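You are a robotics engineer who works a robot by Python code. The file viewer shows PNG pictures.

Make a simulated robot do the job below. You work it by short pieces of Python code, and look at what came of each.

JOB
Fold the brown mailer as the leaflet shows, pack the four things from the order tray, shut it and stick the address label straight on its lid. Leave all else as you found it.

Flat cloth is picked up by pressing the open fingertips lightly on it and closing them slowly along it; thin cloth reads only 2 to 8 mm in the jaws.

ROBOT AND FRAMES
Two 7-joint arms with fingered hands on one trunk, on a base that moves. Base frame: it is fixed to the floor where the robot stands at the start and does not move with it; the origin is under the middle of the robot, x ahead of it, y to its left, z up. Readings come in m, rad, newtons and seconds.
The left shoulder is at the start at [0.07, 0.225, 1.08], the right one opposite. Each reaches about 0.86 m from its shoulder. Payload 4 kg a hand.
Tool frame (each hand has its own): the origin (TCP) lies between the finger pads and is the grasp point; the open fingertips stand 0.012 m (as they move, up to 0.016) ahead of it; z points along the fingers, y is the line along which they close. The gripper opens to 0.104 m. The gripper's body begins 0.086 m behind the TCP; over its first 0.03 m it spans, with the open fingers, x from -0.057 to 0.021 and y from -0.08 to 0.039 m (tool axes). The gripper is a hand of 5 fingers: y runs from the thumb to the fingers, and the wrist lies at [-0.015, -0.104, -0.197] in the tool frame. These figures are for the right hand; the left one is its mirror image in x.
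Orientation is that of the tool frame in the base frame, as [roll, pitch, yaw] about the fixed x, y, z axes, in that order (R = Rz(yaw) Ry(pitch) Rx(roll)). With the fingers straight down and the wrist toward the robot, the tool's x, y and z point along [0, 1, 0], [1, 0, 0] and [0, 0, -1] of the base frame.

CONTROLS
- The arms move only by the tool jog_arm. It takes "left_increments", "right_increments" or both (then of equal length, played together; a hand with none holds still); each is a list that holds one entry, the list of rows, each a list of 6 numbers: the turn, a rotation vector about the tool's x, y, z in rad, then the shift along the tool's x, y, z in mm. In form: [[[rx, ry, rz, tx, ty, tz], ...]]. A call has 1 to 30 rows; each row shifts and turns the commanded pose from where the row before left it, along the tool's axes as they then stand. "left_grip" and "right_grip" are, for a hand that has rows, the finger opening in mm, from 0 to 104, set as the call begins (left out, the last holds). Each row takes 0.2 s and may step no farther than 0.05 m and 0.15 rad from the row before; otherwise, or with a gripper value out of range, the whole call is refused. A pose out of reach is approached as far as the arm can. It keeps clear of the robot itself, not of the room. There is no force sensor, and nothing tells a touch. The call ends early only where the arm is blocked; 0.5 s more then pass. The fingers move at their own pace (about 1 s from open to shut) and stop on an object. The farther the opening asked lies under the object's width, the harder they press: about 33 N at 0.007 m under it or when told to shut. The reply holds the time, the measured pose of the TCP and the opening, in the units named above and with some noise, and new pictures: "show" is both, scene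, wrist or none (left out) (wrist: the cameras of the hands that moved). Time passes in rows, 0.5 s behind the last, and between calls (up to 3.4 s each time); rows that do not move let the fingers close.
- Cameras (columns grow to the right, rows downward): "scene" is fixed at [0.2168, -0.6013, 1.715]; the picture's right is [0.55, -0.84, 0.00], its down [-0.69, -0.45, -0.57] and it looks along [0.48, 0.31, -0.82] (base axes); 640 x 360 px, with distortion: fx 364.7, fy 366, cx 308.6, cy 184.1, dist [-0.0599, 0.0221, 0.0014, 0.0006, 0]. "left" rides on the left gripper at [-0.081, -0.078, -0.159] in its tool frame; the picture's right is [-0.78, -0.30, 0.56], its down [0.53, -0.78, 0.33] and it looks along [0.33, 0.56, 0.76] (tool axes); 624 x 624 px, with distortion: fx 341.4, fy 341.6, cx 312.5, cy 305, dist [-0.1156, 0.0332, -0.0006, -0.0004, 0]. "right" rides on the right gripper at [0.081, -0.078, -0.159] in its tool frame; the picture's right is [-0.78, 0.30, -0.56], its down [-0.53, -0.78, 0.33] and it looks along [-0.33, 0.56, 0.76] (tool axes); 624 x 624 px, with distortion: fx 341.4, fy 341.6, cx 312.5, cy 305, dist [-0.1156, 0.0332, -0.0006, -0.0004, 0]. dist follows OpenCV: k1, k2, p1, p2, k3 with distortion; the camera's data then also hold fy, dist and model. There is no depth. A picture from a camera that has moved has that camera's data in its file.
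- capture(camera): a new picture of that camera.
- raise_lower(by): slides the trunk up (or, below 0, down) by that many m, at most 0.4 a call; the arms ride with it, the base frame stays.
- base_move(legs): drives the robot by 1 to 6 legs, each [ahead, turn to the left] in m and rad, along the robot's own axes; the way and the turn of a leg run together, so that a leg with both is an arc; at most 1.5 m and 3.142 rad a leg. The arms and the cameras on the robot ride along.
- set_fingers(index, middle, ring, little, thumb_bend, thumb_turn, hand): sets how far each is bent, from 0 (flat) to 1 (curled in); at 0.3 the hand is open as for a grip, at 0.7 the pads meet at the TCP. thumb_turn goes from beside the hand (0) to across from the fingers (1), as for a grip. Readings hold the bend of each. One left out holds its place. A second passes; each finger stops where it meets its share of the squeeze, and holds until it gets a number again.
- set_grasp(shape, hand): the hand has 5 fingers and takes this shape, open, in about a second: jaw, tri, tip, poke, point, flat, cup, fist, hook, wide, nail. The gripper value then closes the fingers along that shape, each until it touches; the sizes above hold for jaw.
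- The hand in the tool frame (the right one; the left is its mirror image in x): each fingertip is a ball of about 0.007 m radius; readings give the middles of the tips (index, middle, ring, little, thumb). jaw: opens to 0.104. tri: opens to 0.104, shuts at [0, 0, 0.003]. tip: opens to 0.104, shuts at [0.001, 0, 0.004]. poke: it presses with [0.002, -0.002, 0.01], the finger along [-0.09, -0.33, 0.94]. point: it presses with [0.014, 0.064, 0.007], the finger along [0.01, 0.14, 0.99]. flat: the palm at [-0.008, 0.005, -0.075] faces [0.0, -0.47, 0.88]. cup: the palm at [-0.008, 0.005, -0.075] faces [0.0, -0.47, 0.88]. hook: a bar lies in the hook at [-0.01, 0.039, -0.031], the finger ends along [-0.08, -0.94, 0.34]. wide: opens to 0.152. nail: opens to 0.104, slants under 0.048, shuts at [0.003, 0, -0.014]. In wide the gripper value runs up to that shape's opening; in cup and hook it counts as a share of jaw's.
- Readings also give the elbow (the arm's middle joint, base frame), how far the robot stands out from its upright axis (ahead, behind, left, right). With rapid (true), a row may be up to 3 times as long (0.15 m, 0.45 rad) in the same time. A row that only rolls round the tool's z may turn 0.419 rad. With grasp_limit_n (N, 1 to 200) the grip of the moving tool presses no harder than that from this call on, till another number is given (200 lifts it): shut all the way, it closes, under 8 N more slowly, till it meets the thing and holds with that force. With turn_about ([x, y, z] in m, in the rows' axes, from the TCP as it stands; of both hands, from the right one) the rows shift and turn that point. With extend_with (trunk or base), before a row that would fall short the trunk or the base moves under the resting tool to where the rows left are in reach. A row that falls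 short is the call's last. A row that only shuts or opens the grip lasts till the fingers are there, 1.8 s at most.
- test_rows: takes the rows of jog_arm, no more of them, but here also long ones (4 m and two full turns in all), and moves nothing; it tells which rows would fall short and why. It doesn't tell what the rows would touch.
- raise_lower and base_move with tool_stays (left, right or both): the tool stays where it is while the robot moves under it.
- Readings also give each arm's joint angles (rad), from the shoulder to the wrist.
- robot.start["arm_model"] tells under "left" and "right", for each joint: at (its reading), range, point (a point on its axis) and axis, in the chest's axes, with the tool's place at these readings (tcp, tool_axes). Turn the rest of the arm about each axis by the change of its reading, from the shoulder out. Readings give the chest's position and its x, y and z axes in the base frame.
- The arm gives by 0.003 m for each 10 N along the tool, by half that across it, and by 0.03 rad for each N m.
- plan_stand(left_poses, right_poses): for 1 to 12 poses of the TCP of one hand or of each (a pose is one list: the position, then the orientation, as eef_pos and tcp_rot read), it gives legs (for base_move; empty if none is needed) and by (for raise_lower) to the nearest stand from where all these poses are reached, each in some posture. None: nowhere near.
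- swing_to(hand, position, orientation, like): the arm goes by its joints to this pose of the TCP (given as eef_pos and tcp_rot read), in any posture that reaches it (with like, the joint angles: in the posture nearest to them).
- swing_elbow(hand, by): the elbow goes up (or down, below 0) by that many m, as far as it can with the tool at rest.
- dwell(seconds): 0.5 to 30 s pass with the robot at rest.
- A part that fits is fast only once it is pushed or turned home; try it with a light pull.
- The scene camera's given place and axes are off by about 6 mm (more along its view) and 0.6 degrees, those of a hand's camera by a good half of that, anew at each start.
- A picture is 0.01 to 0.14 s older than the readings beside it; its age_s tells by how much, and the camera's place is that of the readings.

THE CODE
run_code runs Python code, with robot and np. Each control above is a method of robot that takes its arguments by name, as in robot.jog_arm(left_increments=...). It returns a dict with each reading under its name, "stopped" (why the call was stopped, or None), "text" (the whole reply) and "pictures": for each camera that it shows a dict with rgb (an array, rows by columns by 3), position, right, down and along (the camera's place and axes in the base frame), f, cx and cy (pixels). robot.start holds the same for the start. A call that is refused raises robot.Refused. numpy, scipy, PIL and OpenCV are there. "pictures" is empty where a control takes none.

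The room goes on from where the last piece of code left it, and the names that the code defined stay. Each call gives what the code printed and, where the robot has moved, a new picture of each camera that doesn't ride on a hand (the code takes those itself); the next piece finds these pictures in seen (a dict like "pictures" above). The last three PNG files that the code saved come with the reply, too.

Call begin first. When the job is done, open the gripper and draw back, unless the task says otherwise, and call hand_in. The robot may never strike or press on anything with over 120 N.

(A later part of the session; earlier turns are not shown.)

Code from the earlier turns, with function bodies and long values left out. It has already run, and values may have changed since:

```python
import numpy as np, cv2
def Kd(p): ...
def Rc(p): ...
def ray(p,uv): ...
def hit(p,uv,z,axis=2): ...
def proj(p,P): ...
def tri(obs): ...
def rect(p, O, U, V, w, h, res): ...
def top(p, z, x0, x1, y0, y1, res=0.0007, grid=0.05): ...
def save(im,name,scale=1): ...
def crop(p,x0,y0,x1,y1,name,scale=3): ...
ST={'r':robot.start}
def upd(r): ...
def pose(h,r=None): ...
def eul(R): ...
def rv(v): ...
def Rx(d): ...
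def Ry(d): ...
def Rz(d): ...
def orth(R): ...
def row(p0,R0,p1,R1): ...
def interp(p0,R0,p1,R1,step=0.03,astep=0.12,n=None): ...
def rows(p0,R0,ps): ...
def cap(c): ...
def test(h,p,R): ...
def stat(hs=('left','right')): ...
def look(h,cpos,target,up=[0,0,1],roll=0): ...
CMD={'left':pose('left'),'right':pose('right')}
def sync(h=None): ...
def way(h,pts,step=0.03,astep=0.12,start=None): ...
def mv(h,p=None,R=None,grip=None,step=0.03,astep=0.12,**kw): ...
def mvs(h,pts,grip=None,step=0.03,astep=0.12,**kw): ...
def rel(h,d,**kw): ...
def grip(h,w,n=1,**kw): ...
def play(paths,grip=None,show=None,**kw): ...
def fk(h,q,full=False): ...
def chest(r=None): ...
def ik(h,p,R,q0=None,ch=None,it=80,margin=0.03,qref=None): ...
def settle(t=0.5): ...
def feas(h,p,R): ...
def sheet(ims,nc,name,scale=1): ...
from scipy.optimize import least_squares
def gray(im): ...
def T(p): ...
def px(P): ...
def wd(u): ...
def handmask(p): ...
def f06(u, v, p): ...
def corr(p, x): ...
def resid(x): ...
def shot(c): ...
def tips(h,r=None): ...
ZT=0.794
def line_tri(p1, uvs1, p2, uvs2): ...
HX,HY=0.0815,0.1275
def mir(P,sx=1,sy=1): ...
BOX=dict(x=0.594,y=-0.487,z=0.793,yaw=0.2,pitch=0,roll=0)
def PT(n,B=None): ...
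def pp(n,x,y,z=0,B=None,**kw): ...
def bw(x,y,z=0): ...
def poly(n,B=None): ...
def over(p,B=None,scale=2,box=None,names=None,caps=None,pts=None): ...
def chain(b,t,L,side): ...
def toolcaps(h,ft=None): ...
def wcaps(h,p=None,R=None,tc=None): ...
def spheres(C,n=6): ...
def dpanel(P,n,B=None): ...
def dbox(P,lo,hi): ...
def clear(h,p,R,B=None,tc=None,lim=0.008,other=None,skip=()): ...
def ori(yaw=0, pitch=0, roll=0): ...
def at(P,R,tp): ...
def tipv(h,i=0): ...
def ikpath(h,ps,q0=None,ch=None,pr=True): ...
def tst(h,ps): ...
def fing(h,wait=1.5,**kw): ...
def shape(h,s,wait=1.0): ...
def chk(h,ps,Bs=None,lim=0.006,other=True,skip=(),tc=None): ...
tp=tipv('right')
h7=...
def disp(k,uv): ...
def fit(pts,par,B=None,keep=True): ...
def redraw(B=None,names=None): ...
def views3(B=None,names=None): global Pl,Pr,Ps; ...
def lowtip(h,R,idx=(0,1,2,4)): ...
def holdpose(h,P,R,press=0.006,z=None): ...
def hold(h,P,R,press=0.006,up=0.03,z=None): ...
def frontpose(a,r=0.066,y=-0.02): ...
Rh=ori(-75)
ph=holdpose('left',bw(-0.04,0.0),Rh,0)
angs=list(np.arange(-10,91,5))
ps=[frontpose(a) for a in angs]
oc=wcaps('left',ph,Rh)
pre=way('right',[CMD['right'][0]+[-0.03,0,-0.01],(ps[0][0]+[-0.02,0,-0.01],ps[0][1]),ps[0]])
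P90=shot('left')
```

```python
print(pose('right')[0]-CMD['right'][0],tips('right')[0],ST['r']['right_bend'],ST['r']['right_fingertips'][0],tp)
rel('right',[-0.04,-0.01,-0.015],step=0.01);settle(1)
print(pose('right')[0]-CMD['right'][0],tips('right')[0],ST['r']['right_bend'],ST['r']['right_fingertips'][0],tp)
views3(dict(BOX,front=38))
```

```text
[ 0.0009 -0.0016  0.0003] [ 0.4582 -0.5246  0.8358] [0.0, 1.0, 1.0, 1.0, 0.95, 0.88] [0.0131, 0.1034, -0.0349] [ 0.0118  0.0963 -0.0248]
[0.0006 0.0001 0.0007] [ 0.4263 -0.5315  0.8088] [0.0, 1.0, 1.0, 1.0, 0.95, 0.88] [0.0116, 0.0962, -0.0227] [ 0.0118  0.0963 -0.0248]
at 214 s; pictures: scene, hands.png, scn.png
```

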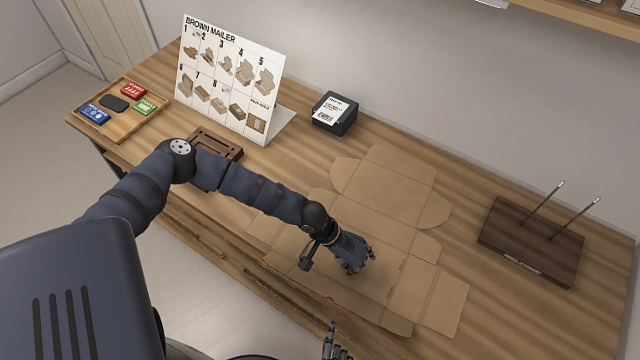

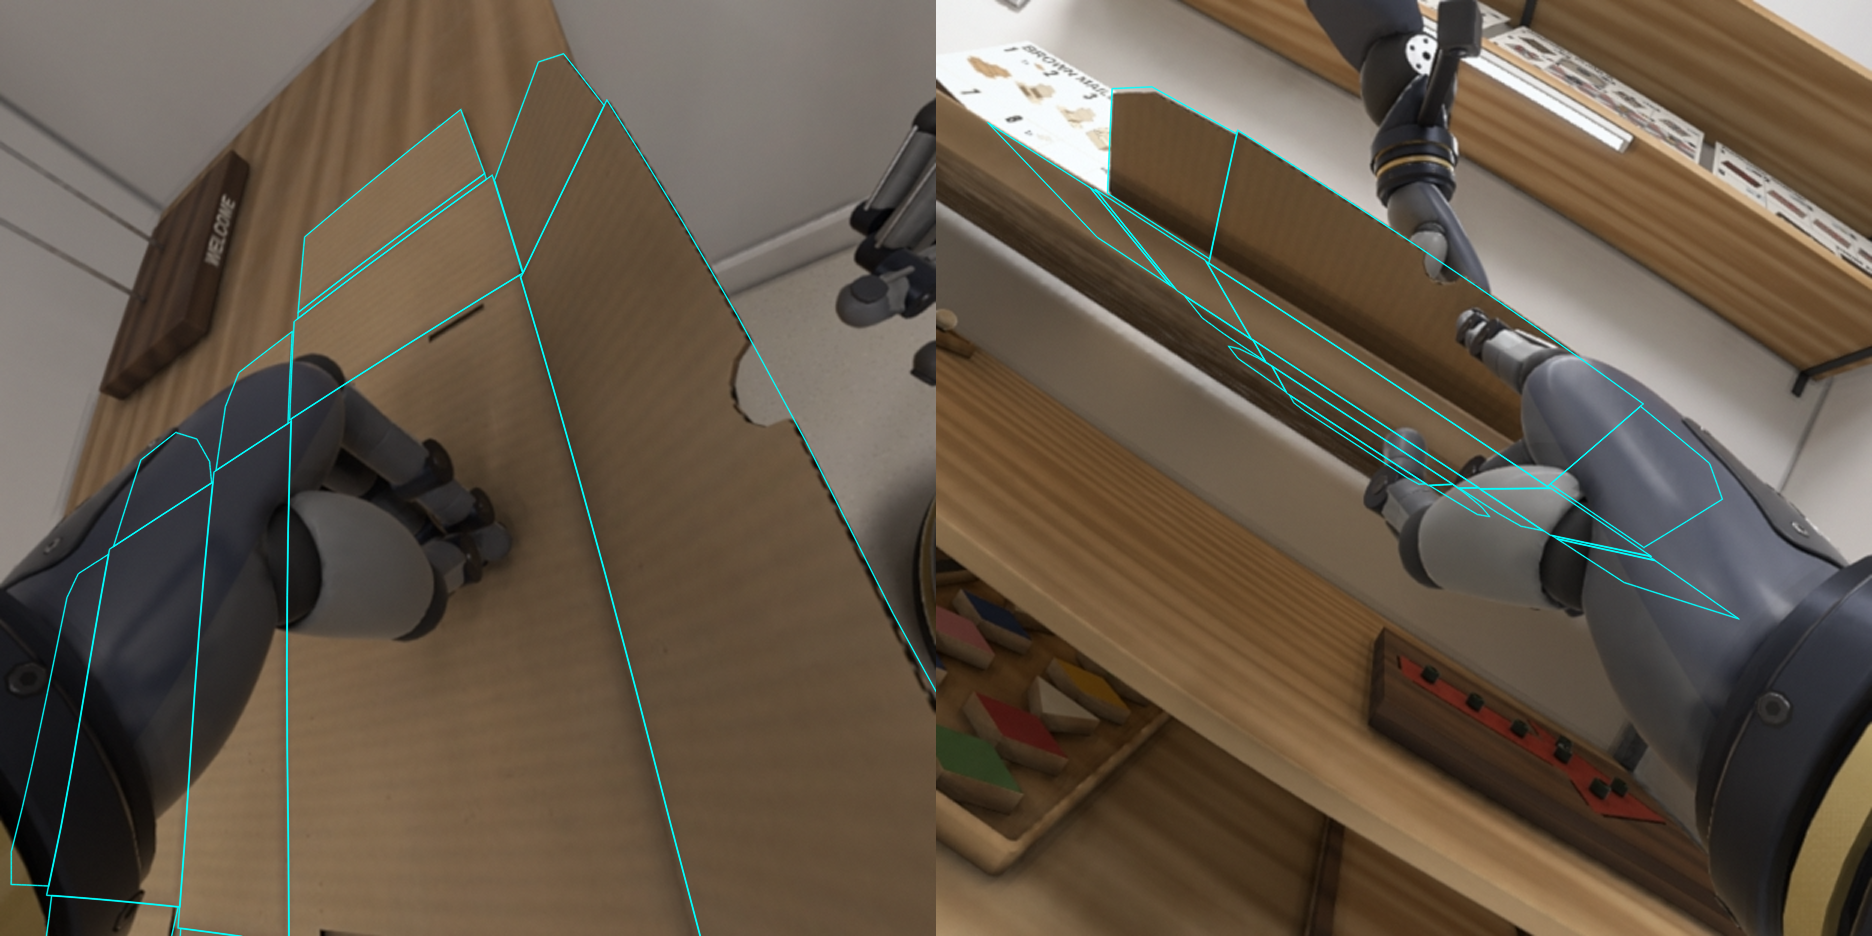

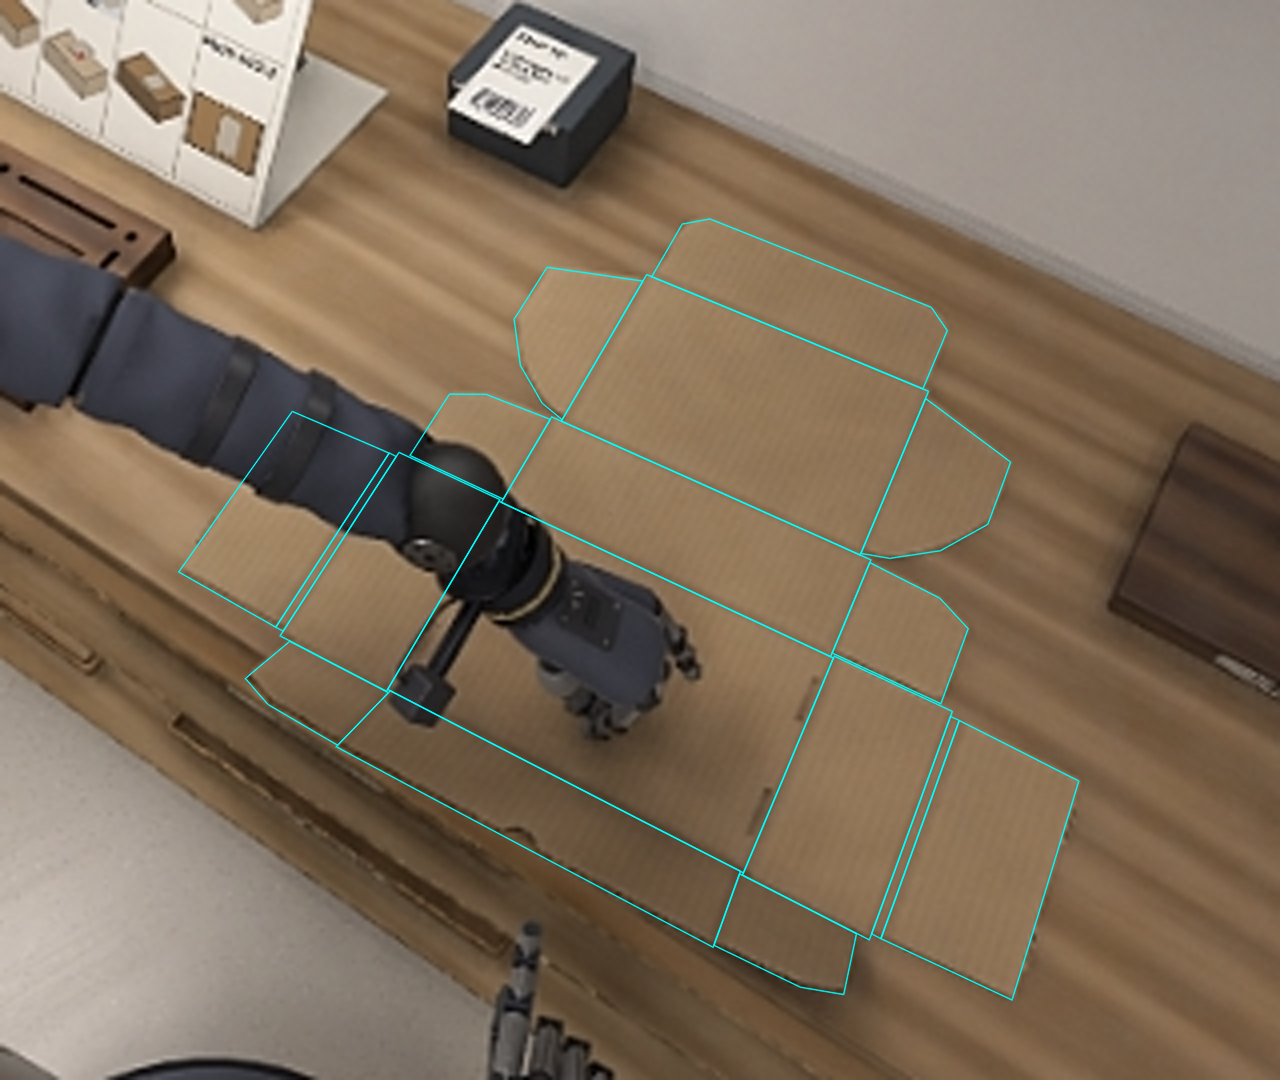

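```python
BOX['front']=39
def touch(h,R,n,x,y,side=-1,B=None,gap=0,idx=(0,1,2,4),ft=None,**kw):
    """pose at which the nearest fingertip touches panel n; the mean of tips idx lies over (x,y). side -1: outer face"""
    b=dict(B or BOX,**kw);Rp,t=PT(n,b);nn=Rp[:,2]*side
    T=(np.array(ST['r'][h+'_fingertips'] if ft is None else ft)@R.T)[list(idx)]
    m=T.mean(0);p=Rp@np.array([x,y,0])+t-m
    return p+nn*(0.008+gap-((T-m)@nn).min()),R
rel('left',[0,0,0.03],step=0.01)
shape('right','jaw');grip('right',0,n=3);r=settle();print(r['right_fingertips'])
def fp(a,r=0.06,y=-0.03):
    R=ori(25,np.interp(a,[30,90,150],[85,50,15]))
    return touch('right',R,'front',-HX-r,y,front=a)
Rh=ori(-85,0,0);Rh=Rz(4.7)@Ry(15)@ori(-80)
ph=holdpose('left',bw(0.03,0.02),Rh,0)
angs=list(np.arange(30,151,6));ps=[fp(a) for a in angs]
oc=wcaps('left',ph,Rh)
chk('left',[(ph,Rh)],dict(BOX,front=150));tst('left',way('left',[(ph,Rh)]))
chk('right',ps,[dict(BOX,front=max(a,39)) for a in angs],other=oc)
pre=way('right',[(ps[0][0]+[-0.03,0,-0.0],ps[0][1]),ps[0]])
chk('right',pre,other=oc);tst('right',pre+ps)
```

```text
[[0.006, 0.0358, 0.004], [-0.0107, 0.0029, 0.0042], [-0.0273, 0.0059, 0.0005], [-0.0433, 0.0093, -0.0118], [0.0008, -0.0039, 0.0033]]
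left near: {'floor': ('f22', 0, 0), 'table': ('f22', 2, 0)}
left every row is in reach
right near: {'front': ('f02', 0, 2)}
right near: {}
right every row is in reach
at 224 s; pictures: scene
```

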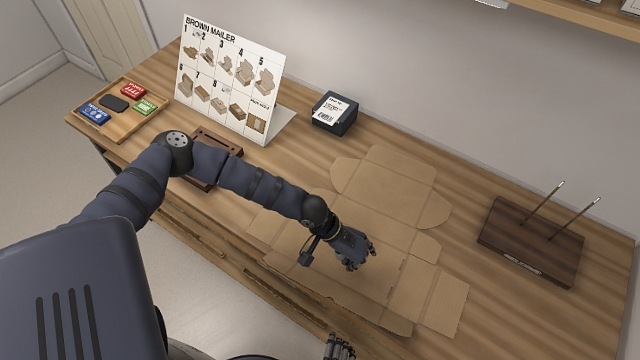

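```python
r=settle(1);print(r['right_fingertips'])
grip('right',30,n=4);grip('right',0,n=4);r=settle(1);print(r['right_fingertips'],r['right_bend'])
```

```text
[[0.0061, 0.0055, 0.0046], [-0.0107, 0.0029, 0.0042], [-0.0276, 0.0035, -0.0006], [-0.0436, 0.0059, -0.0116], [-0.0002, -0.0093, 0.0028]]
[[0.0065, 0.0042, 0.0052], [-0.007, 0.0014, 0.002], [-0.0282, 0.0038, 0.0009], [-0.0423, 0.0049, -0.0117], [0.0003, -0.0008, -0.0009]] [0.7, 0.71, 0.71, 0.71, 0.76, 1.0]
at 230 s; pictures: scene
```

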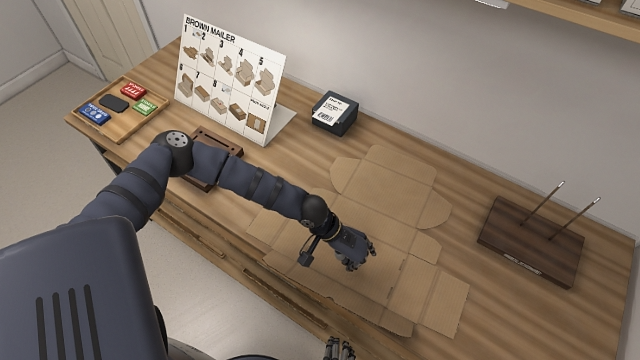

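```python
ps=[fp(a) for a in angs]
pre=way('right',[(ps[0][0]+[-0.03,0,-0.0],ps[0][1]),ps[0]])
hold('left',bw(0.03,0.02),Rh,0.008)
play({'right':pre+ps[:11]})
A=shot('left');Ia=over(A,dict(BOX,front=90),1.5)
play({'right':ps[11:]})
A=shot('left');Ib=over(A,dict(BOX,front=150),1.5)
back=[fp(a) for a in np.arange(140,59,-10)]
play({'right':back});rel('right',[-0.03,0,0]);settle(1)
views3(dict(BOX,front=80));save(np.hstack([Ia,Ib]),'a')
```

```text
left at [ 0.6303 -0.4687  0.8343] err mm [ 0.1  0.  -3.5] deg [-0.2  0.4 -0.1] w 0.0
left at [ 0.6312 -0.4704  0.8065] err mm [ 1.  -1.7  6.7] deg [-0.3 -0.5 -0.3] w 0.0
hold tips z [0.8041 0.8015 0.8009 0.8114 0.8066]
right at [ 0.5607 -0.518   0.8409] err mm [-3.3  0.5  7. ] deg [ 0.4 -0.3  0.3] w 0.0002
at 244 s; pictures: scene, hands.png, scn.png, a.png
```

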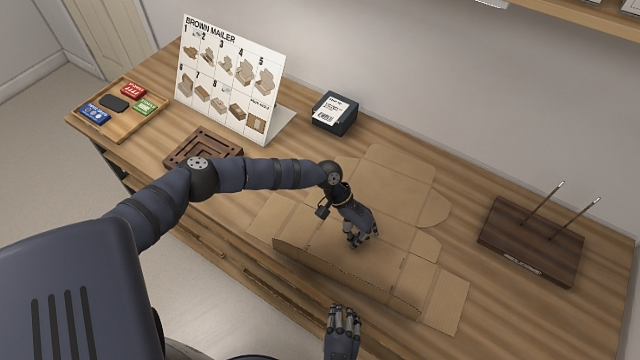

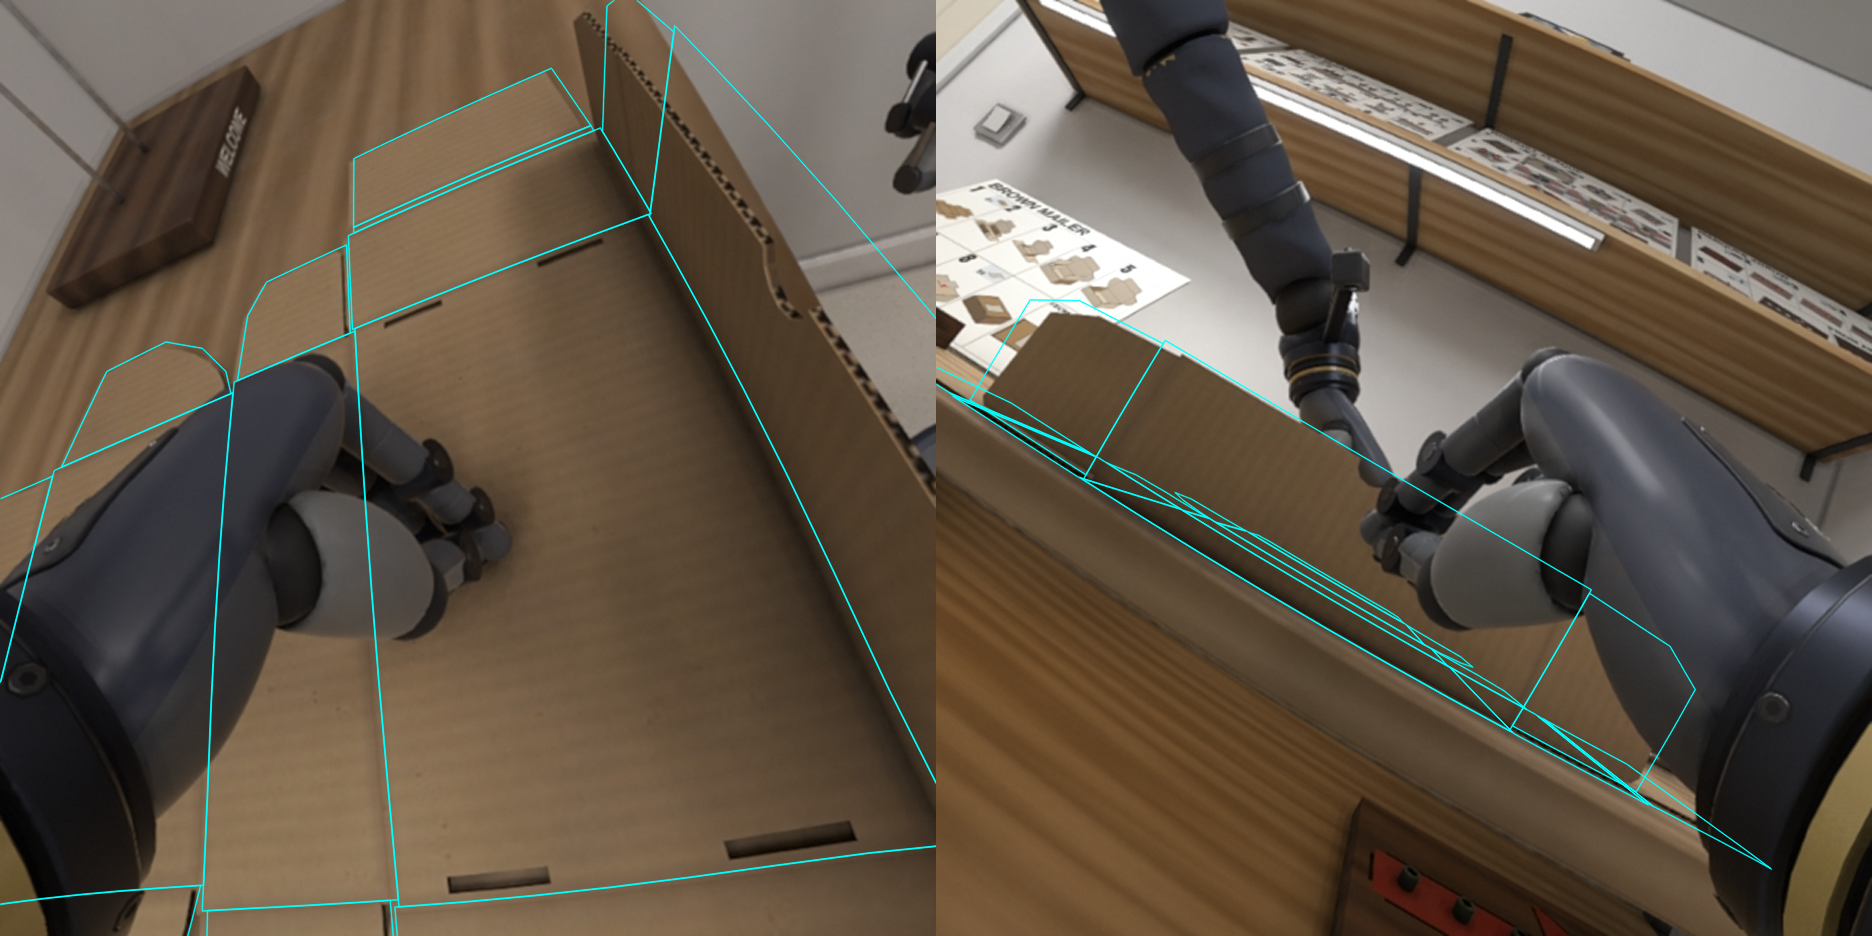

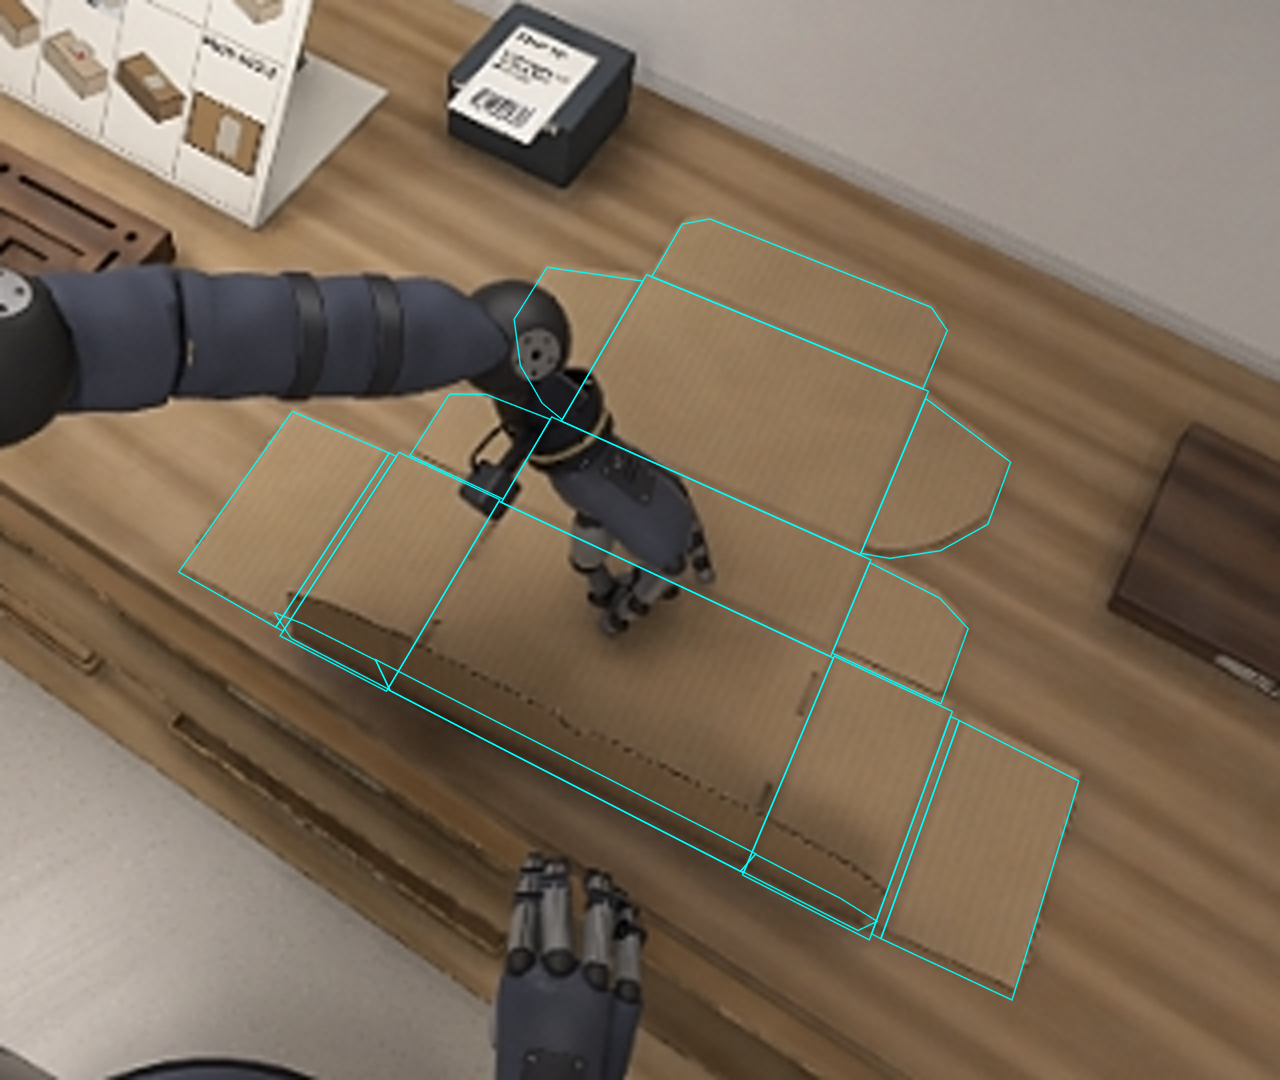

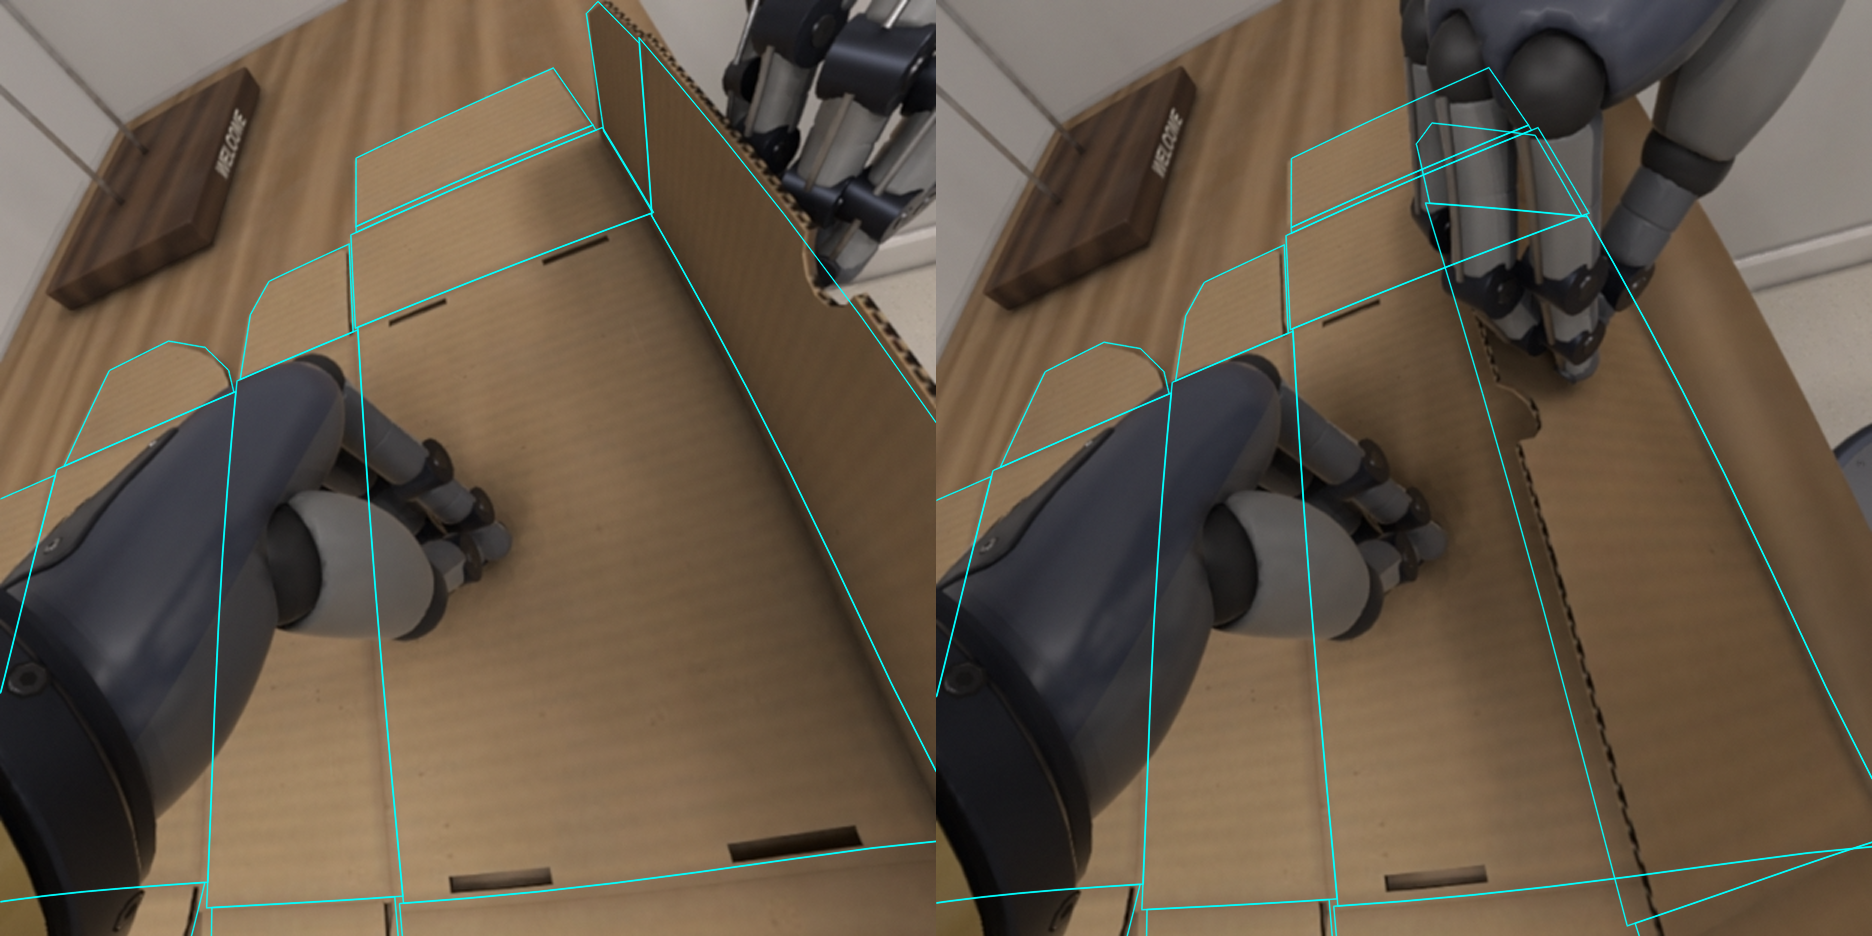

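```python
fit([('h',(499,880),'floor',(.043,.122)),('h',(790,840),'floor',(-.043,.122)),('h',(413,314),'floor',(.043,-.122)),('h',(570,253),'floor',(-.043,-.122)),
     ('h',(1181,355),'front',(-.164,.1255)),('s',(764,809),'front',(-.164,-.1255)),('s',(413,637),'front',(-.164,.1255)),('s',(1078,773),'iR',(.076,-.299))],['x','y','yaw','front'])
I0=over(Pl,None,1.5)
settle(20);views3()
save(np.hstack([I0,over(Pl,None,1.5)]),'a')
```

```text
{'x': 0.6047, 'y': -0.4903, 'yaw': 5.0, 'front': 94.8} res [0.8 0.5 0.7 0.9 0.9 2.3 5.5 0.3]
at 264 s; pictures: scene, hands.png, scn.png, a.png
```

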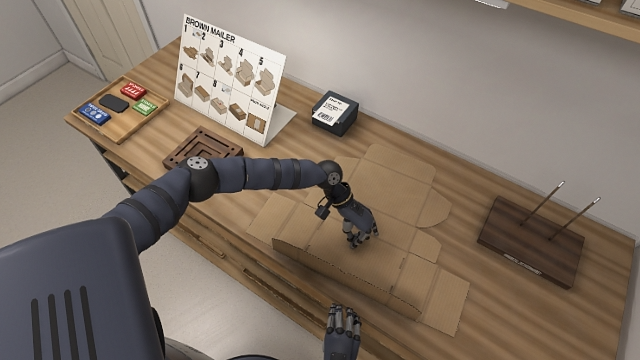

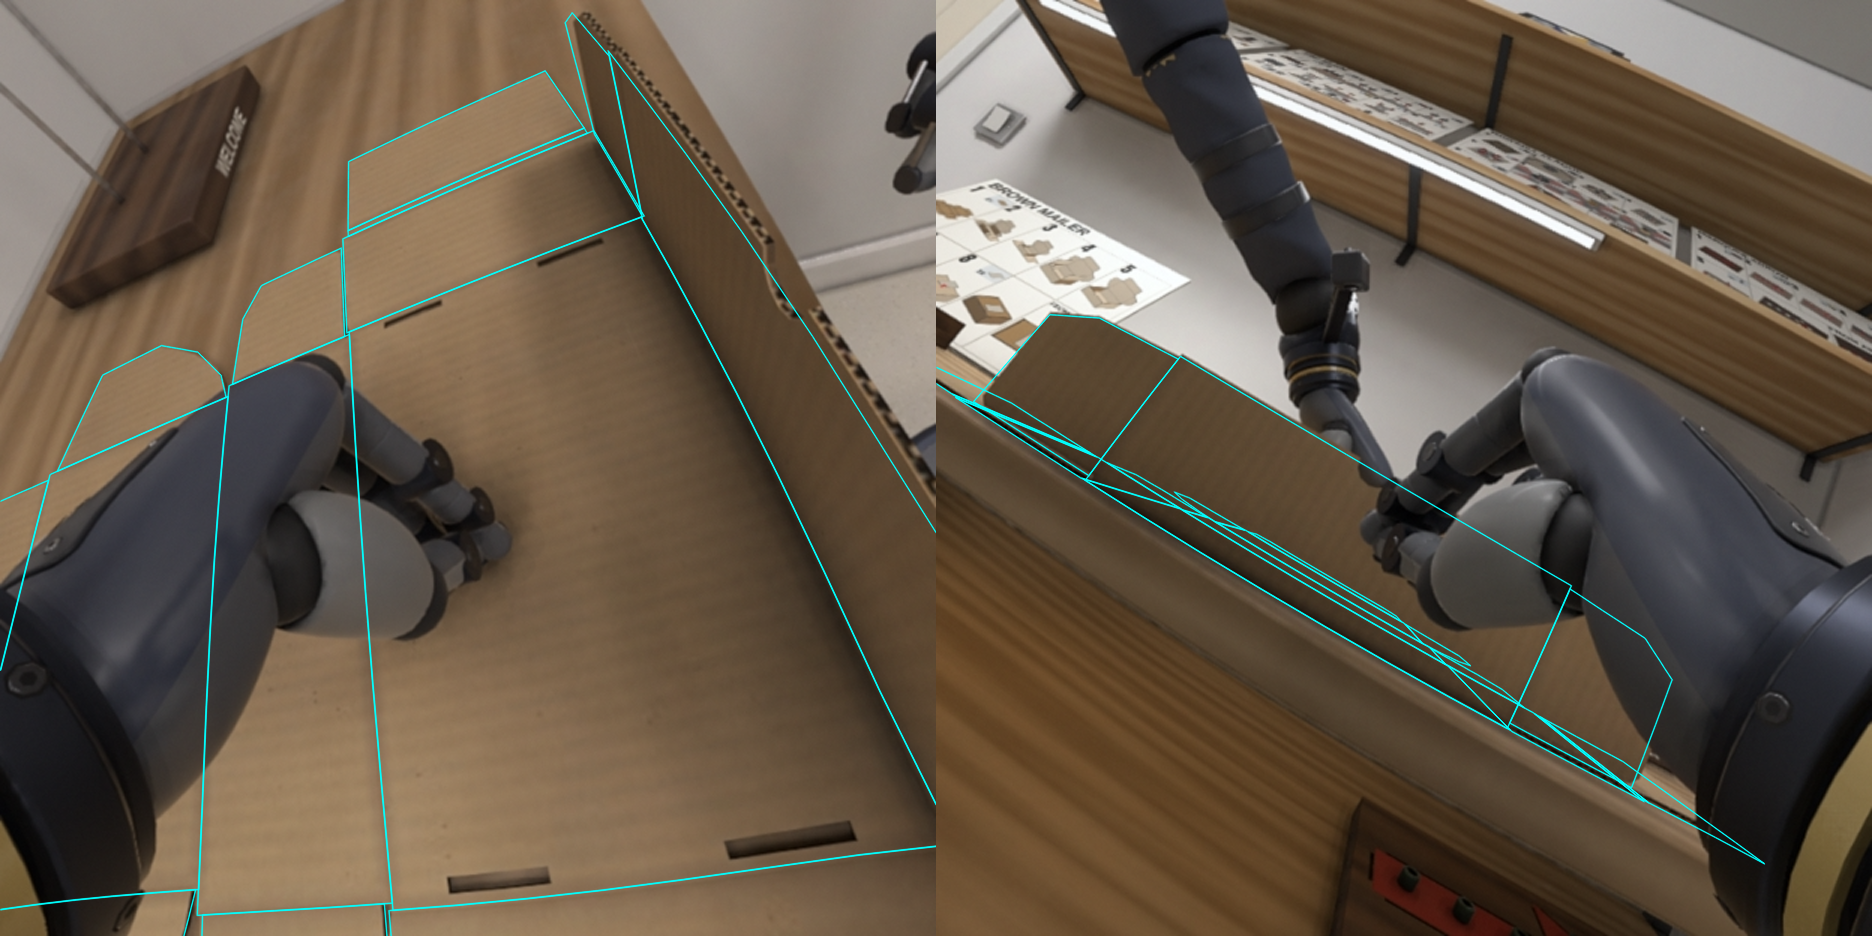

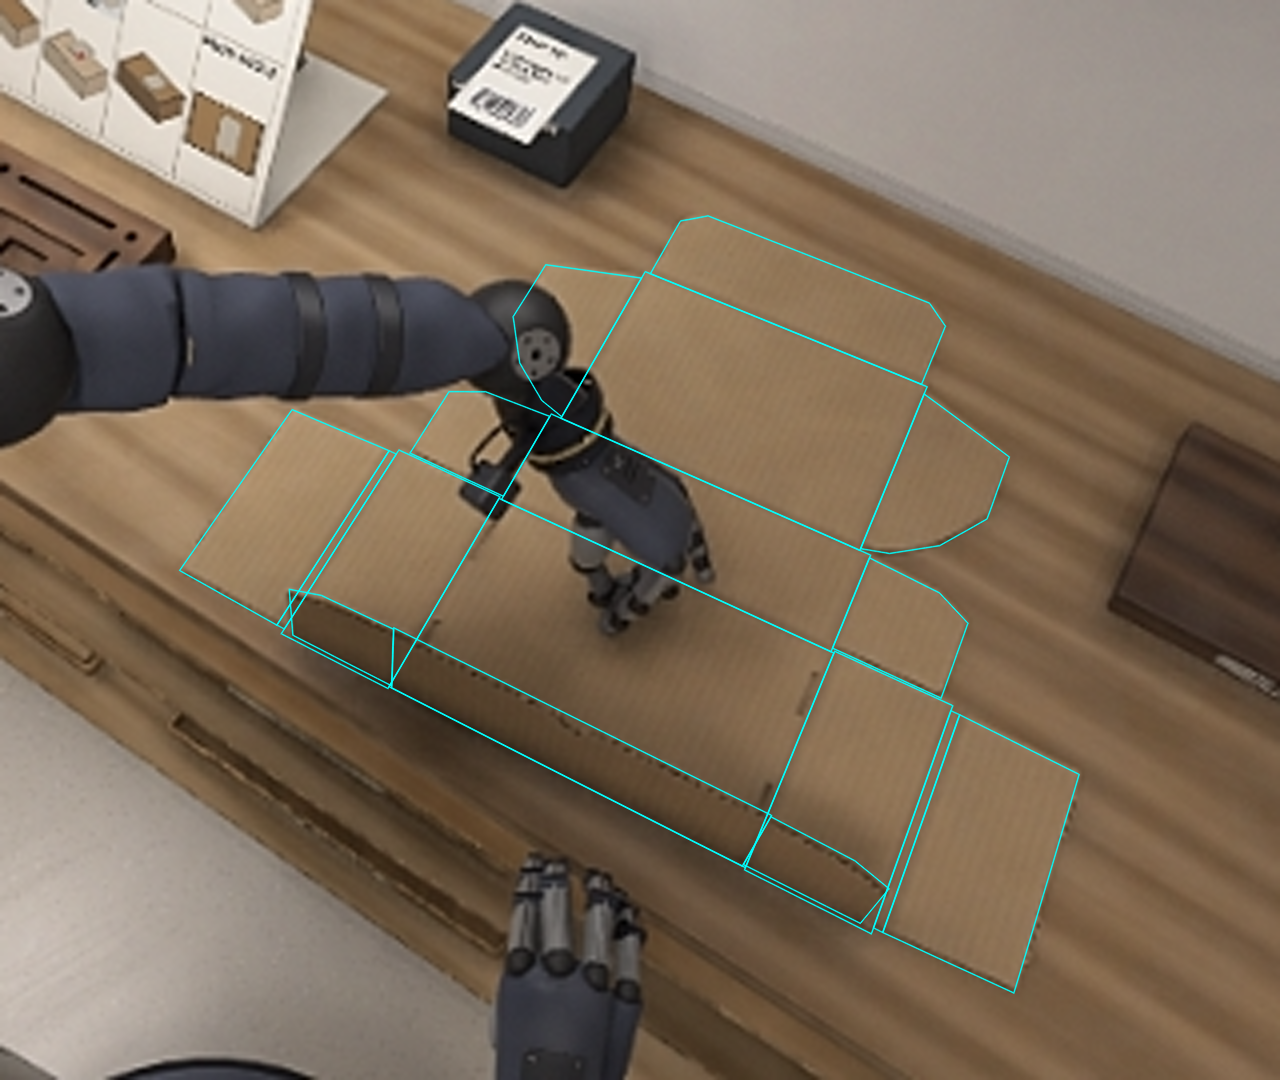

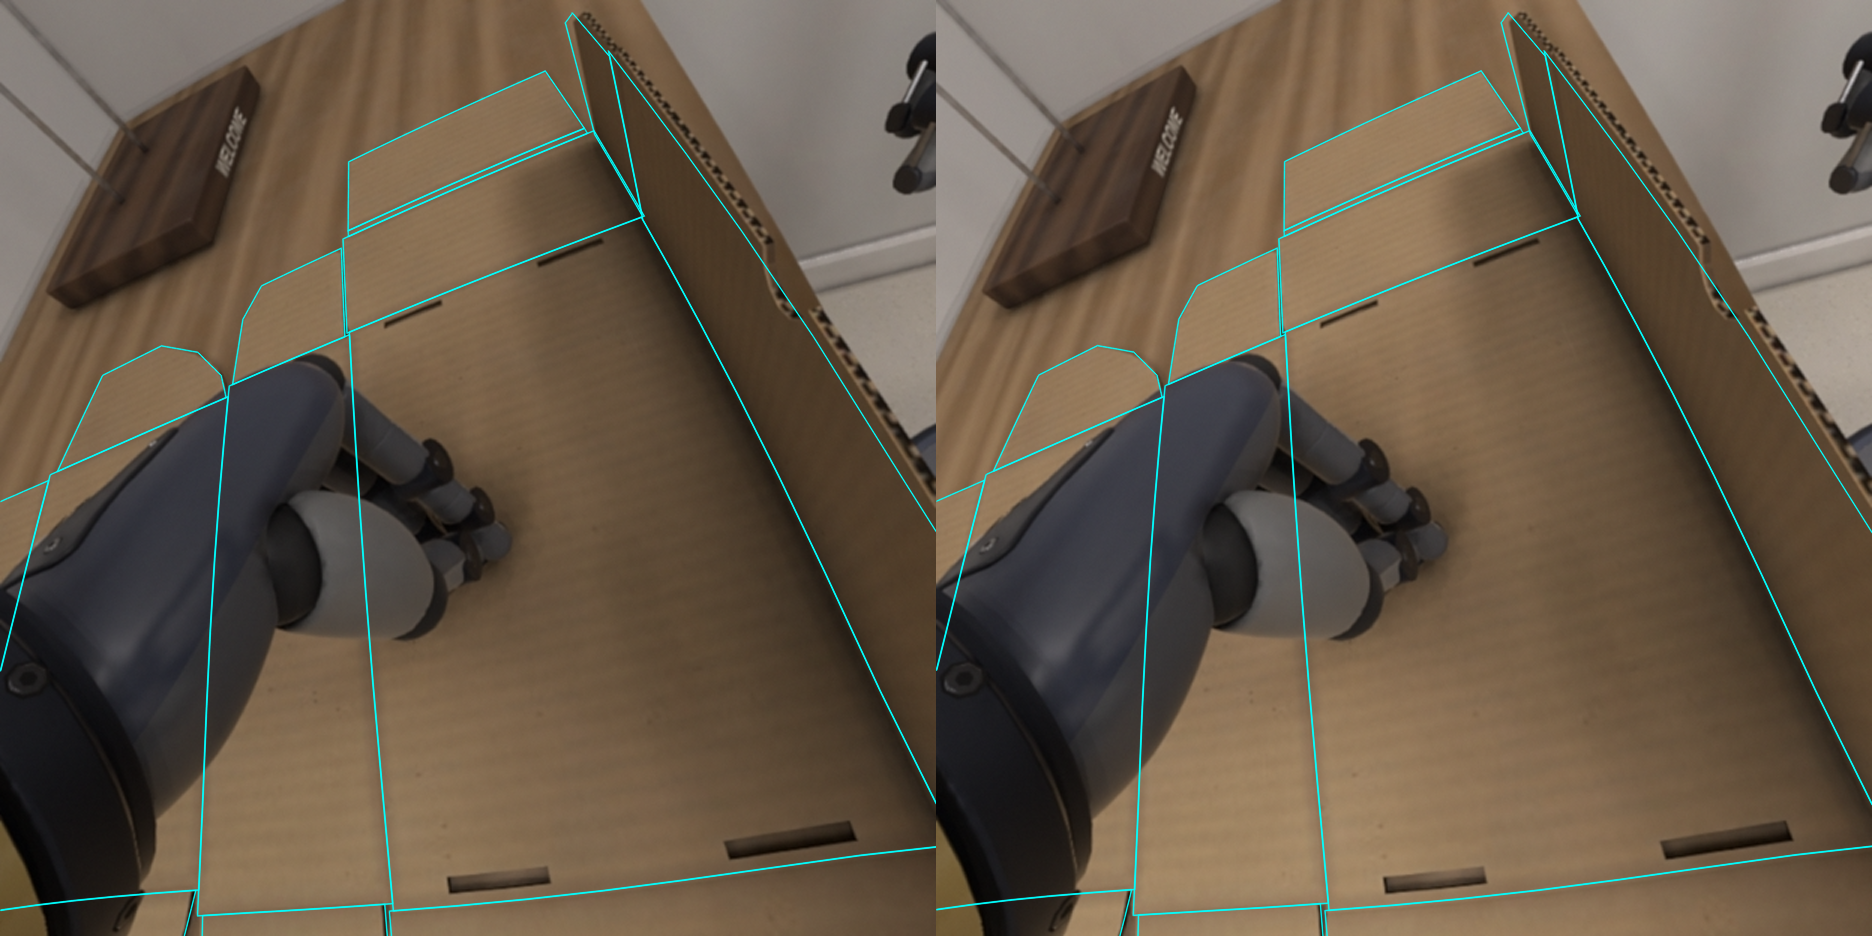

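```python
BOX['front']=92.5
def frame(n,f):
    n=np.array(n,float);n/=np.linalg.norm(n);f=np.array(f,float);f=f-n*(f@n);f/=np.linalg.norm(f)
    return np.array([f,np.cross(n,f),n]).T
def stand(x,y,hd,z): return np.array([x,y,z]),Rz(hd)
def ikbest(h,p,R,ch=None,n=12,seed=0):
    rg=np.random.default_rng(seed);out=[]
    for k in range(n):
        q0=np.array([1.0,0.7,-1.2,1.6,0,-0.5,0])+np.r_[rg.normal(0,0.3,4),rg.uniform(-2.5,2.5),rg.uniform(-1,1.5),rg.uniform(-2.8,2.8)]
        q,e,pts=ik(h,p,R,q0,ch)
        if e<1e-3: out.append(q)
    return out
ftL=np.array([[-0.0128,0.0968,-0.0243],[0.0109,0.1058,-0.0193],[0.032,0.0972,-0.0238],[0.0552,0.0766,-0.0365],[-0.1063,-0.0472,-0.09]])
def backpose(a,pitch,r=0.10,y=0.095,B=None,ft=ftL,ar=None,yw=0):
    b=dict(B or BOX,back=a);Rp,t=PT('back',dict(b,back=a if ar is None else ar))
    R=frame(-Rp[:,2],-Rp[:,1])@ori(yw,pitch)
    return touch('left',R,'back',HX+r,y,B=b,idx=(0,1,2),ft=ft)
B0=dict(BOX,x=0.585,yaw=0)
angs=np.arange(10,141,10)
ps=[backpose(a,np.interp(a,[10,45,90],[50,33,25]),B=B0,r=np.interp(a,[10,90],[0.11,0.08])) for a in angs]
for st in [(0.074,-0.447,0,1.15),(0.10,-0.447,-25,1.15),(0.13,-0.447,-20,1.15),(0.13,-0.447,-20,1.05)]:
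    ch=stand(*st);print(st)
    for q in ikbest('left',*ps[0],ch,n=6):
        print('  start',q.round(2),end=' ');ikpath('left',ps,q,ch)
tc=toolcaps('left',ftL)
for (p,R),a in zip(ps,angs): print(a,p,clear('left',p,R,dict(B0,back=a),tc))
```

```text
(0.074, -0.447, 0, 1.15)
(0.1, -0.447, -25, 1.15)
  start [ 0.58  0.89 -0.72  0.78 -0.29  1.46 -2.16] left ik worst 0.1911 margin 0.03 q end [ 0.1   0.45  0.48  2.04 -1.48  1.98 -2.97] elbow [ 0.37 -0.16  0.86]
  start [ 0.49  0.8  -0.39  0.78 -0.57  1.5  -2.05] left ik worst 0.1911 margin 0.03 q end [ 0.1   0.45  0.48  2.04 -1.48  1.98 -2.97] elbow [ 0.37 -0.16  0.86]
  start [ 0.49  0.79 -0.38  0.78 -0.58  1.51 -2.05] left ik worst 0.1911 margin 0.03 q end [ 0.1   0.45  0.48  2.04 -1.48  1.98 -2.97] elbow [ 0.37 -0.16  0.86]
  start [ 0.48  0.77 -0.31  0.78 -0.64  1.52 -2.03] left ik worst 0.1911 margin 0.03 q end [ 0.1   0.45  0.48  2.04 -1.48  1.98 -2.97] elbow [ 0.37 -0.16  0.86]
(0.13, -0.447, -20, 1.15)
  start [ 0.62  0.88 -0.86  0.91 -0.24  1.37 -2.18] left ik worst 0.1842 margin 0.03 q end [ 0.13  0.41  0.37  2.08 -1.49  1.98 -2.97] elbow [ 0.37 -0.15  0.86]
  start [ 0.49  0.77 -0.48  0.91 -0.55  1.42 -2.04] left ik worst 0.1842 margin 0.03 q end [ 0.13  0.41  0.37  2.08 -1.49  1.98 -2.97] elbow [ 0.37 -0.15  0.86]
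  start [ 0.48  0.75 -0.43  0.91 -0.6   1.44 -2.02] left ik worst 0.1842 margin 0.03 q end [ 0.13  0.41  0.37  2.08 -1.49  1.98 -2.97] elbow [ 0.37 -0.15  0.86]
  start [ 0.46  0.73 -0.36  0.91 -0.66  1.45 -2.  ] left ik worst 0.1842 margin 0.03 q end [ 0.13  0.41  0.37  2.08 -1.49  1.98 -2.97] elbow [ 0.37 -0.15  0.86]
(0.13, -0.447, -20, 1.05)
  start [ 0.73  1.09 -0.96  1.22 -0.12  1.21 -2.05] left ik worst 0.1165 margin 0.03 q end [ 0.22  0.46  0.43  2.07 -1.32  1.98 -2.97] elbow [ 0.4  -0.14  0.77]
  start [ 0.53  0.99 -0.57  1.22 -0.38  1.25 -1.9 ] left ik worst 0.1165 margin 0.03 q end [ 0.22  0.46  0.43  2.07 -1.32  1.98 -2.97] elbow [ 0.4  -0.14  0.77]
  start [ 0.47  0.92 -0.41  1.22 -0.52  1.28 -1.82] left ik worst 0.1165 margin 0.03 q end [ 0.22  0.46  0.43  2.07 -1.32  1.98 -2.97] elbow [ 0.4  -0.14  0.77]
  start [ 0.45  0.89 -0.34  1.22 -0.57  1.3  -1.79] left ik worst 0.1165 margin 0.03 q end [ 0.22  0.46  0.43  2.07 -1.32  1.98 -2.97] elbow [ 0.4  -0.14  0.77]
10 [ 0.7705 -0.3483  0.8944] {'back': ('f32', -8), 'lid': ('f21', -6), 'eBL': ('f30', -9), 'wL': ('f00', -10), 'table': ('f31', -3)}
20 [ 0.7492 -0.3407  0.9058] {'back': ('f32', -6), 'lid': ('f21', -4), 'eBL': ('f30', -9), 'wL': ('f00', -7), 'table': ('f30', 3)}
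30 [ 0.7275 -0.3336  0.9125] {'back': ('f32', -4), 'lid': ('f21', -2), 'eBL': ('f30', -5), 'wL': ('f10', -2), 'table': ('wrist', 1)}
40 [ 0.7063 -0.3269  0.9148] {'back': ('f32', -2), 'lid': ('f02', 0), 'eBL': ('f32', -1), 'wL': ('f11', 1), 'table': ('wrist', -4)}
50 [ 0.6851 -0.3226  0.9145] {'back': ('f32', 0), 'lid': ('f02', 0), 'eBL': ('f32', 0), 'wL': ('f11', 2), 'table': ('wrist', -1)}
60 [ 0.6638 -0.3204  0.9115] {'back': ('f22', 0), 'lid': ('f02', 0), 'eBL': ('f32', 1), 'wL': ('f11', 3), 'table': ('wrist', 8)}
70 [ 0.6441 -0.3183  0.905 ] {'back': ('f22', 0), 'lid': ('f12', 0), 'eBL': ('f32', 2), 'wL': ('f11', 3)}
80 [ 0.6268 -0.3162  0.8952] {'back': ('f12', 0), 'lid': ('f12', 0), 'eBL': ('f32', 3), 'wL': ('f11', 4)}
90 [ 0.6123 -0.3142  0.883 ] {'back': ('f12', 0), 'lid': ('f02', 1), 'eBL': ('f32', 4), 'wL': ('f11', 6)}
100 [ 0.5975 -0.3142  0.8723] {'back': ('f12', 0), 'lid': ('f02', 1), 'eBL': ('f32', 4), 'wL': ('f11', 6)}
110 [ 0.5848 -0.3142  0.8591] {'back': ('f12', 0), 'lid': ('f02', 1), 'eBL': ('f32', 4), 'wL': ('f11', 6)}
120 [ 0.5745 -0.3142  0.8439] {'back': ('f12', 0), 'lid': ('f02', 1), 'eBL': ('f32', 4), 'wL': ('f11', 6)}
130 [ 0.5671 -0.3142  0.8271] {'back': ('f12', 0), 'lid': ('f02', 1), 'eBL': ('f32', 4), 'wL': ('f11', 6)}
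140 [ 0.5627 -0.3142  0.8093] {'back': ('f12', 0), 'lid': ('f02', 1), 'eBL': ('f32', 4), 'wL': ('f11', 6)}
at 264 s; pictures: none, as the robot has not moved
```

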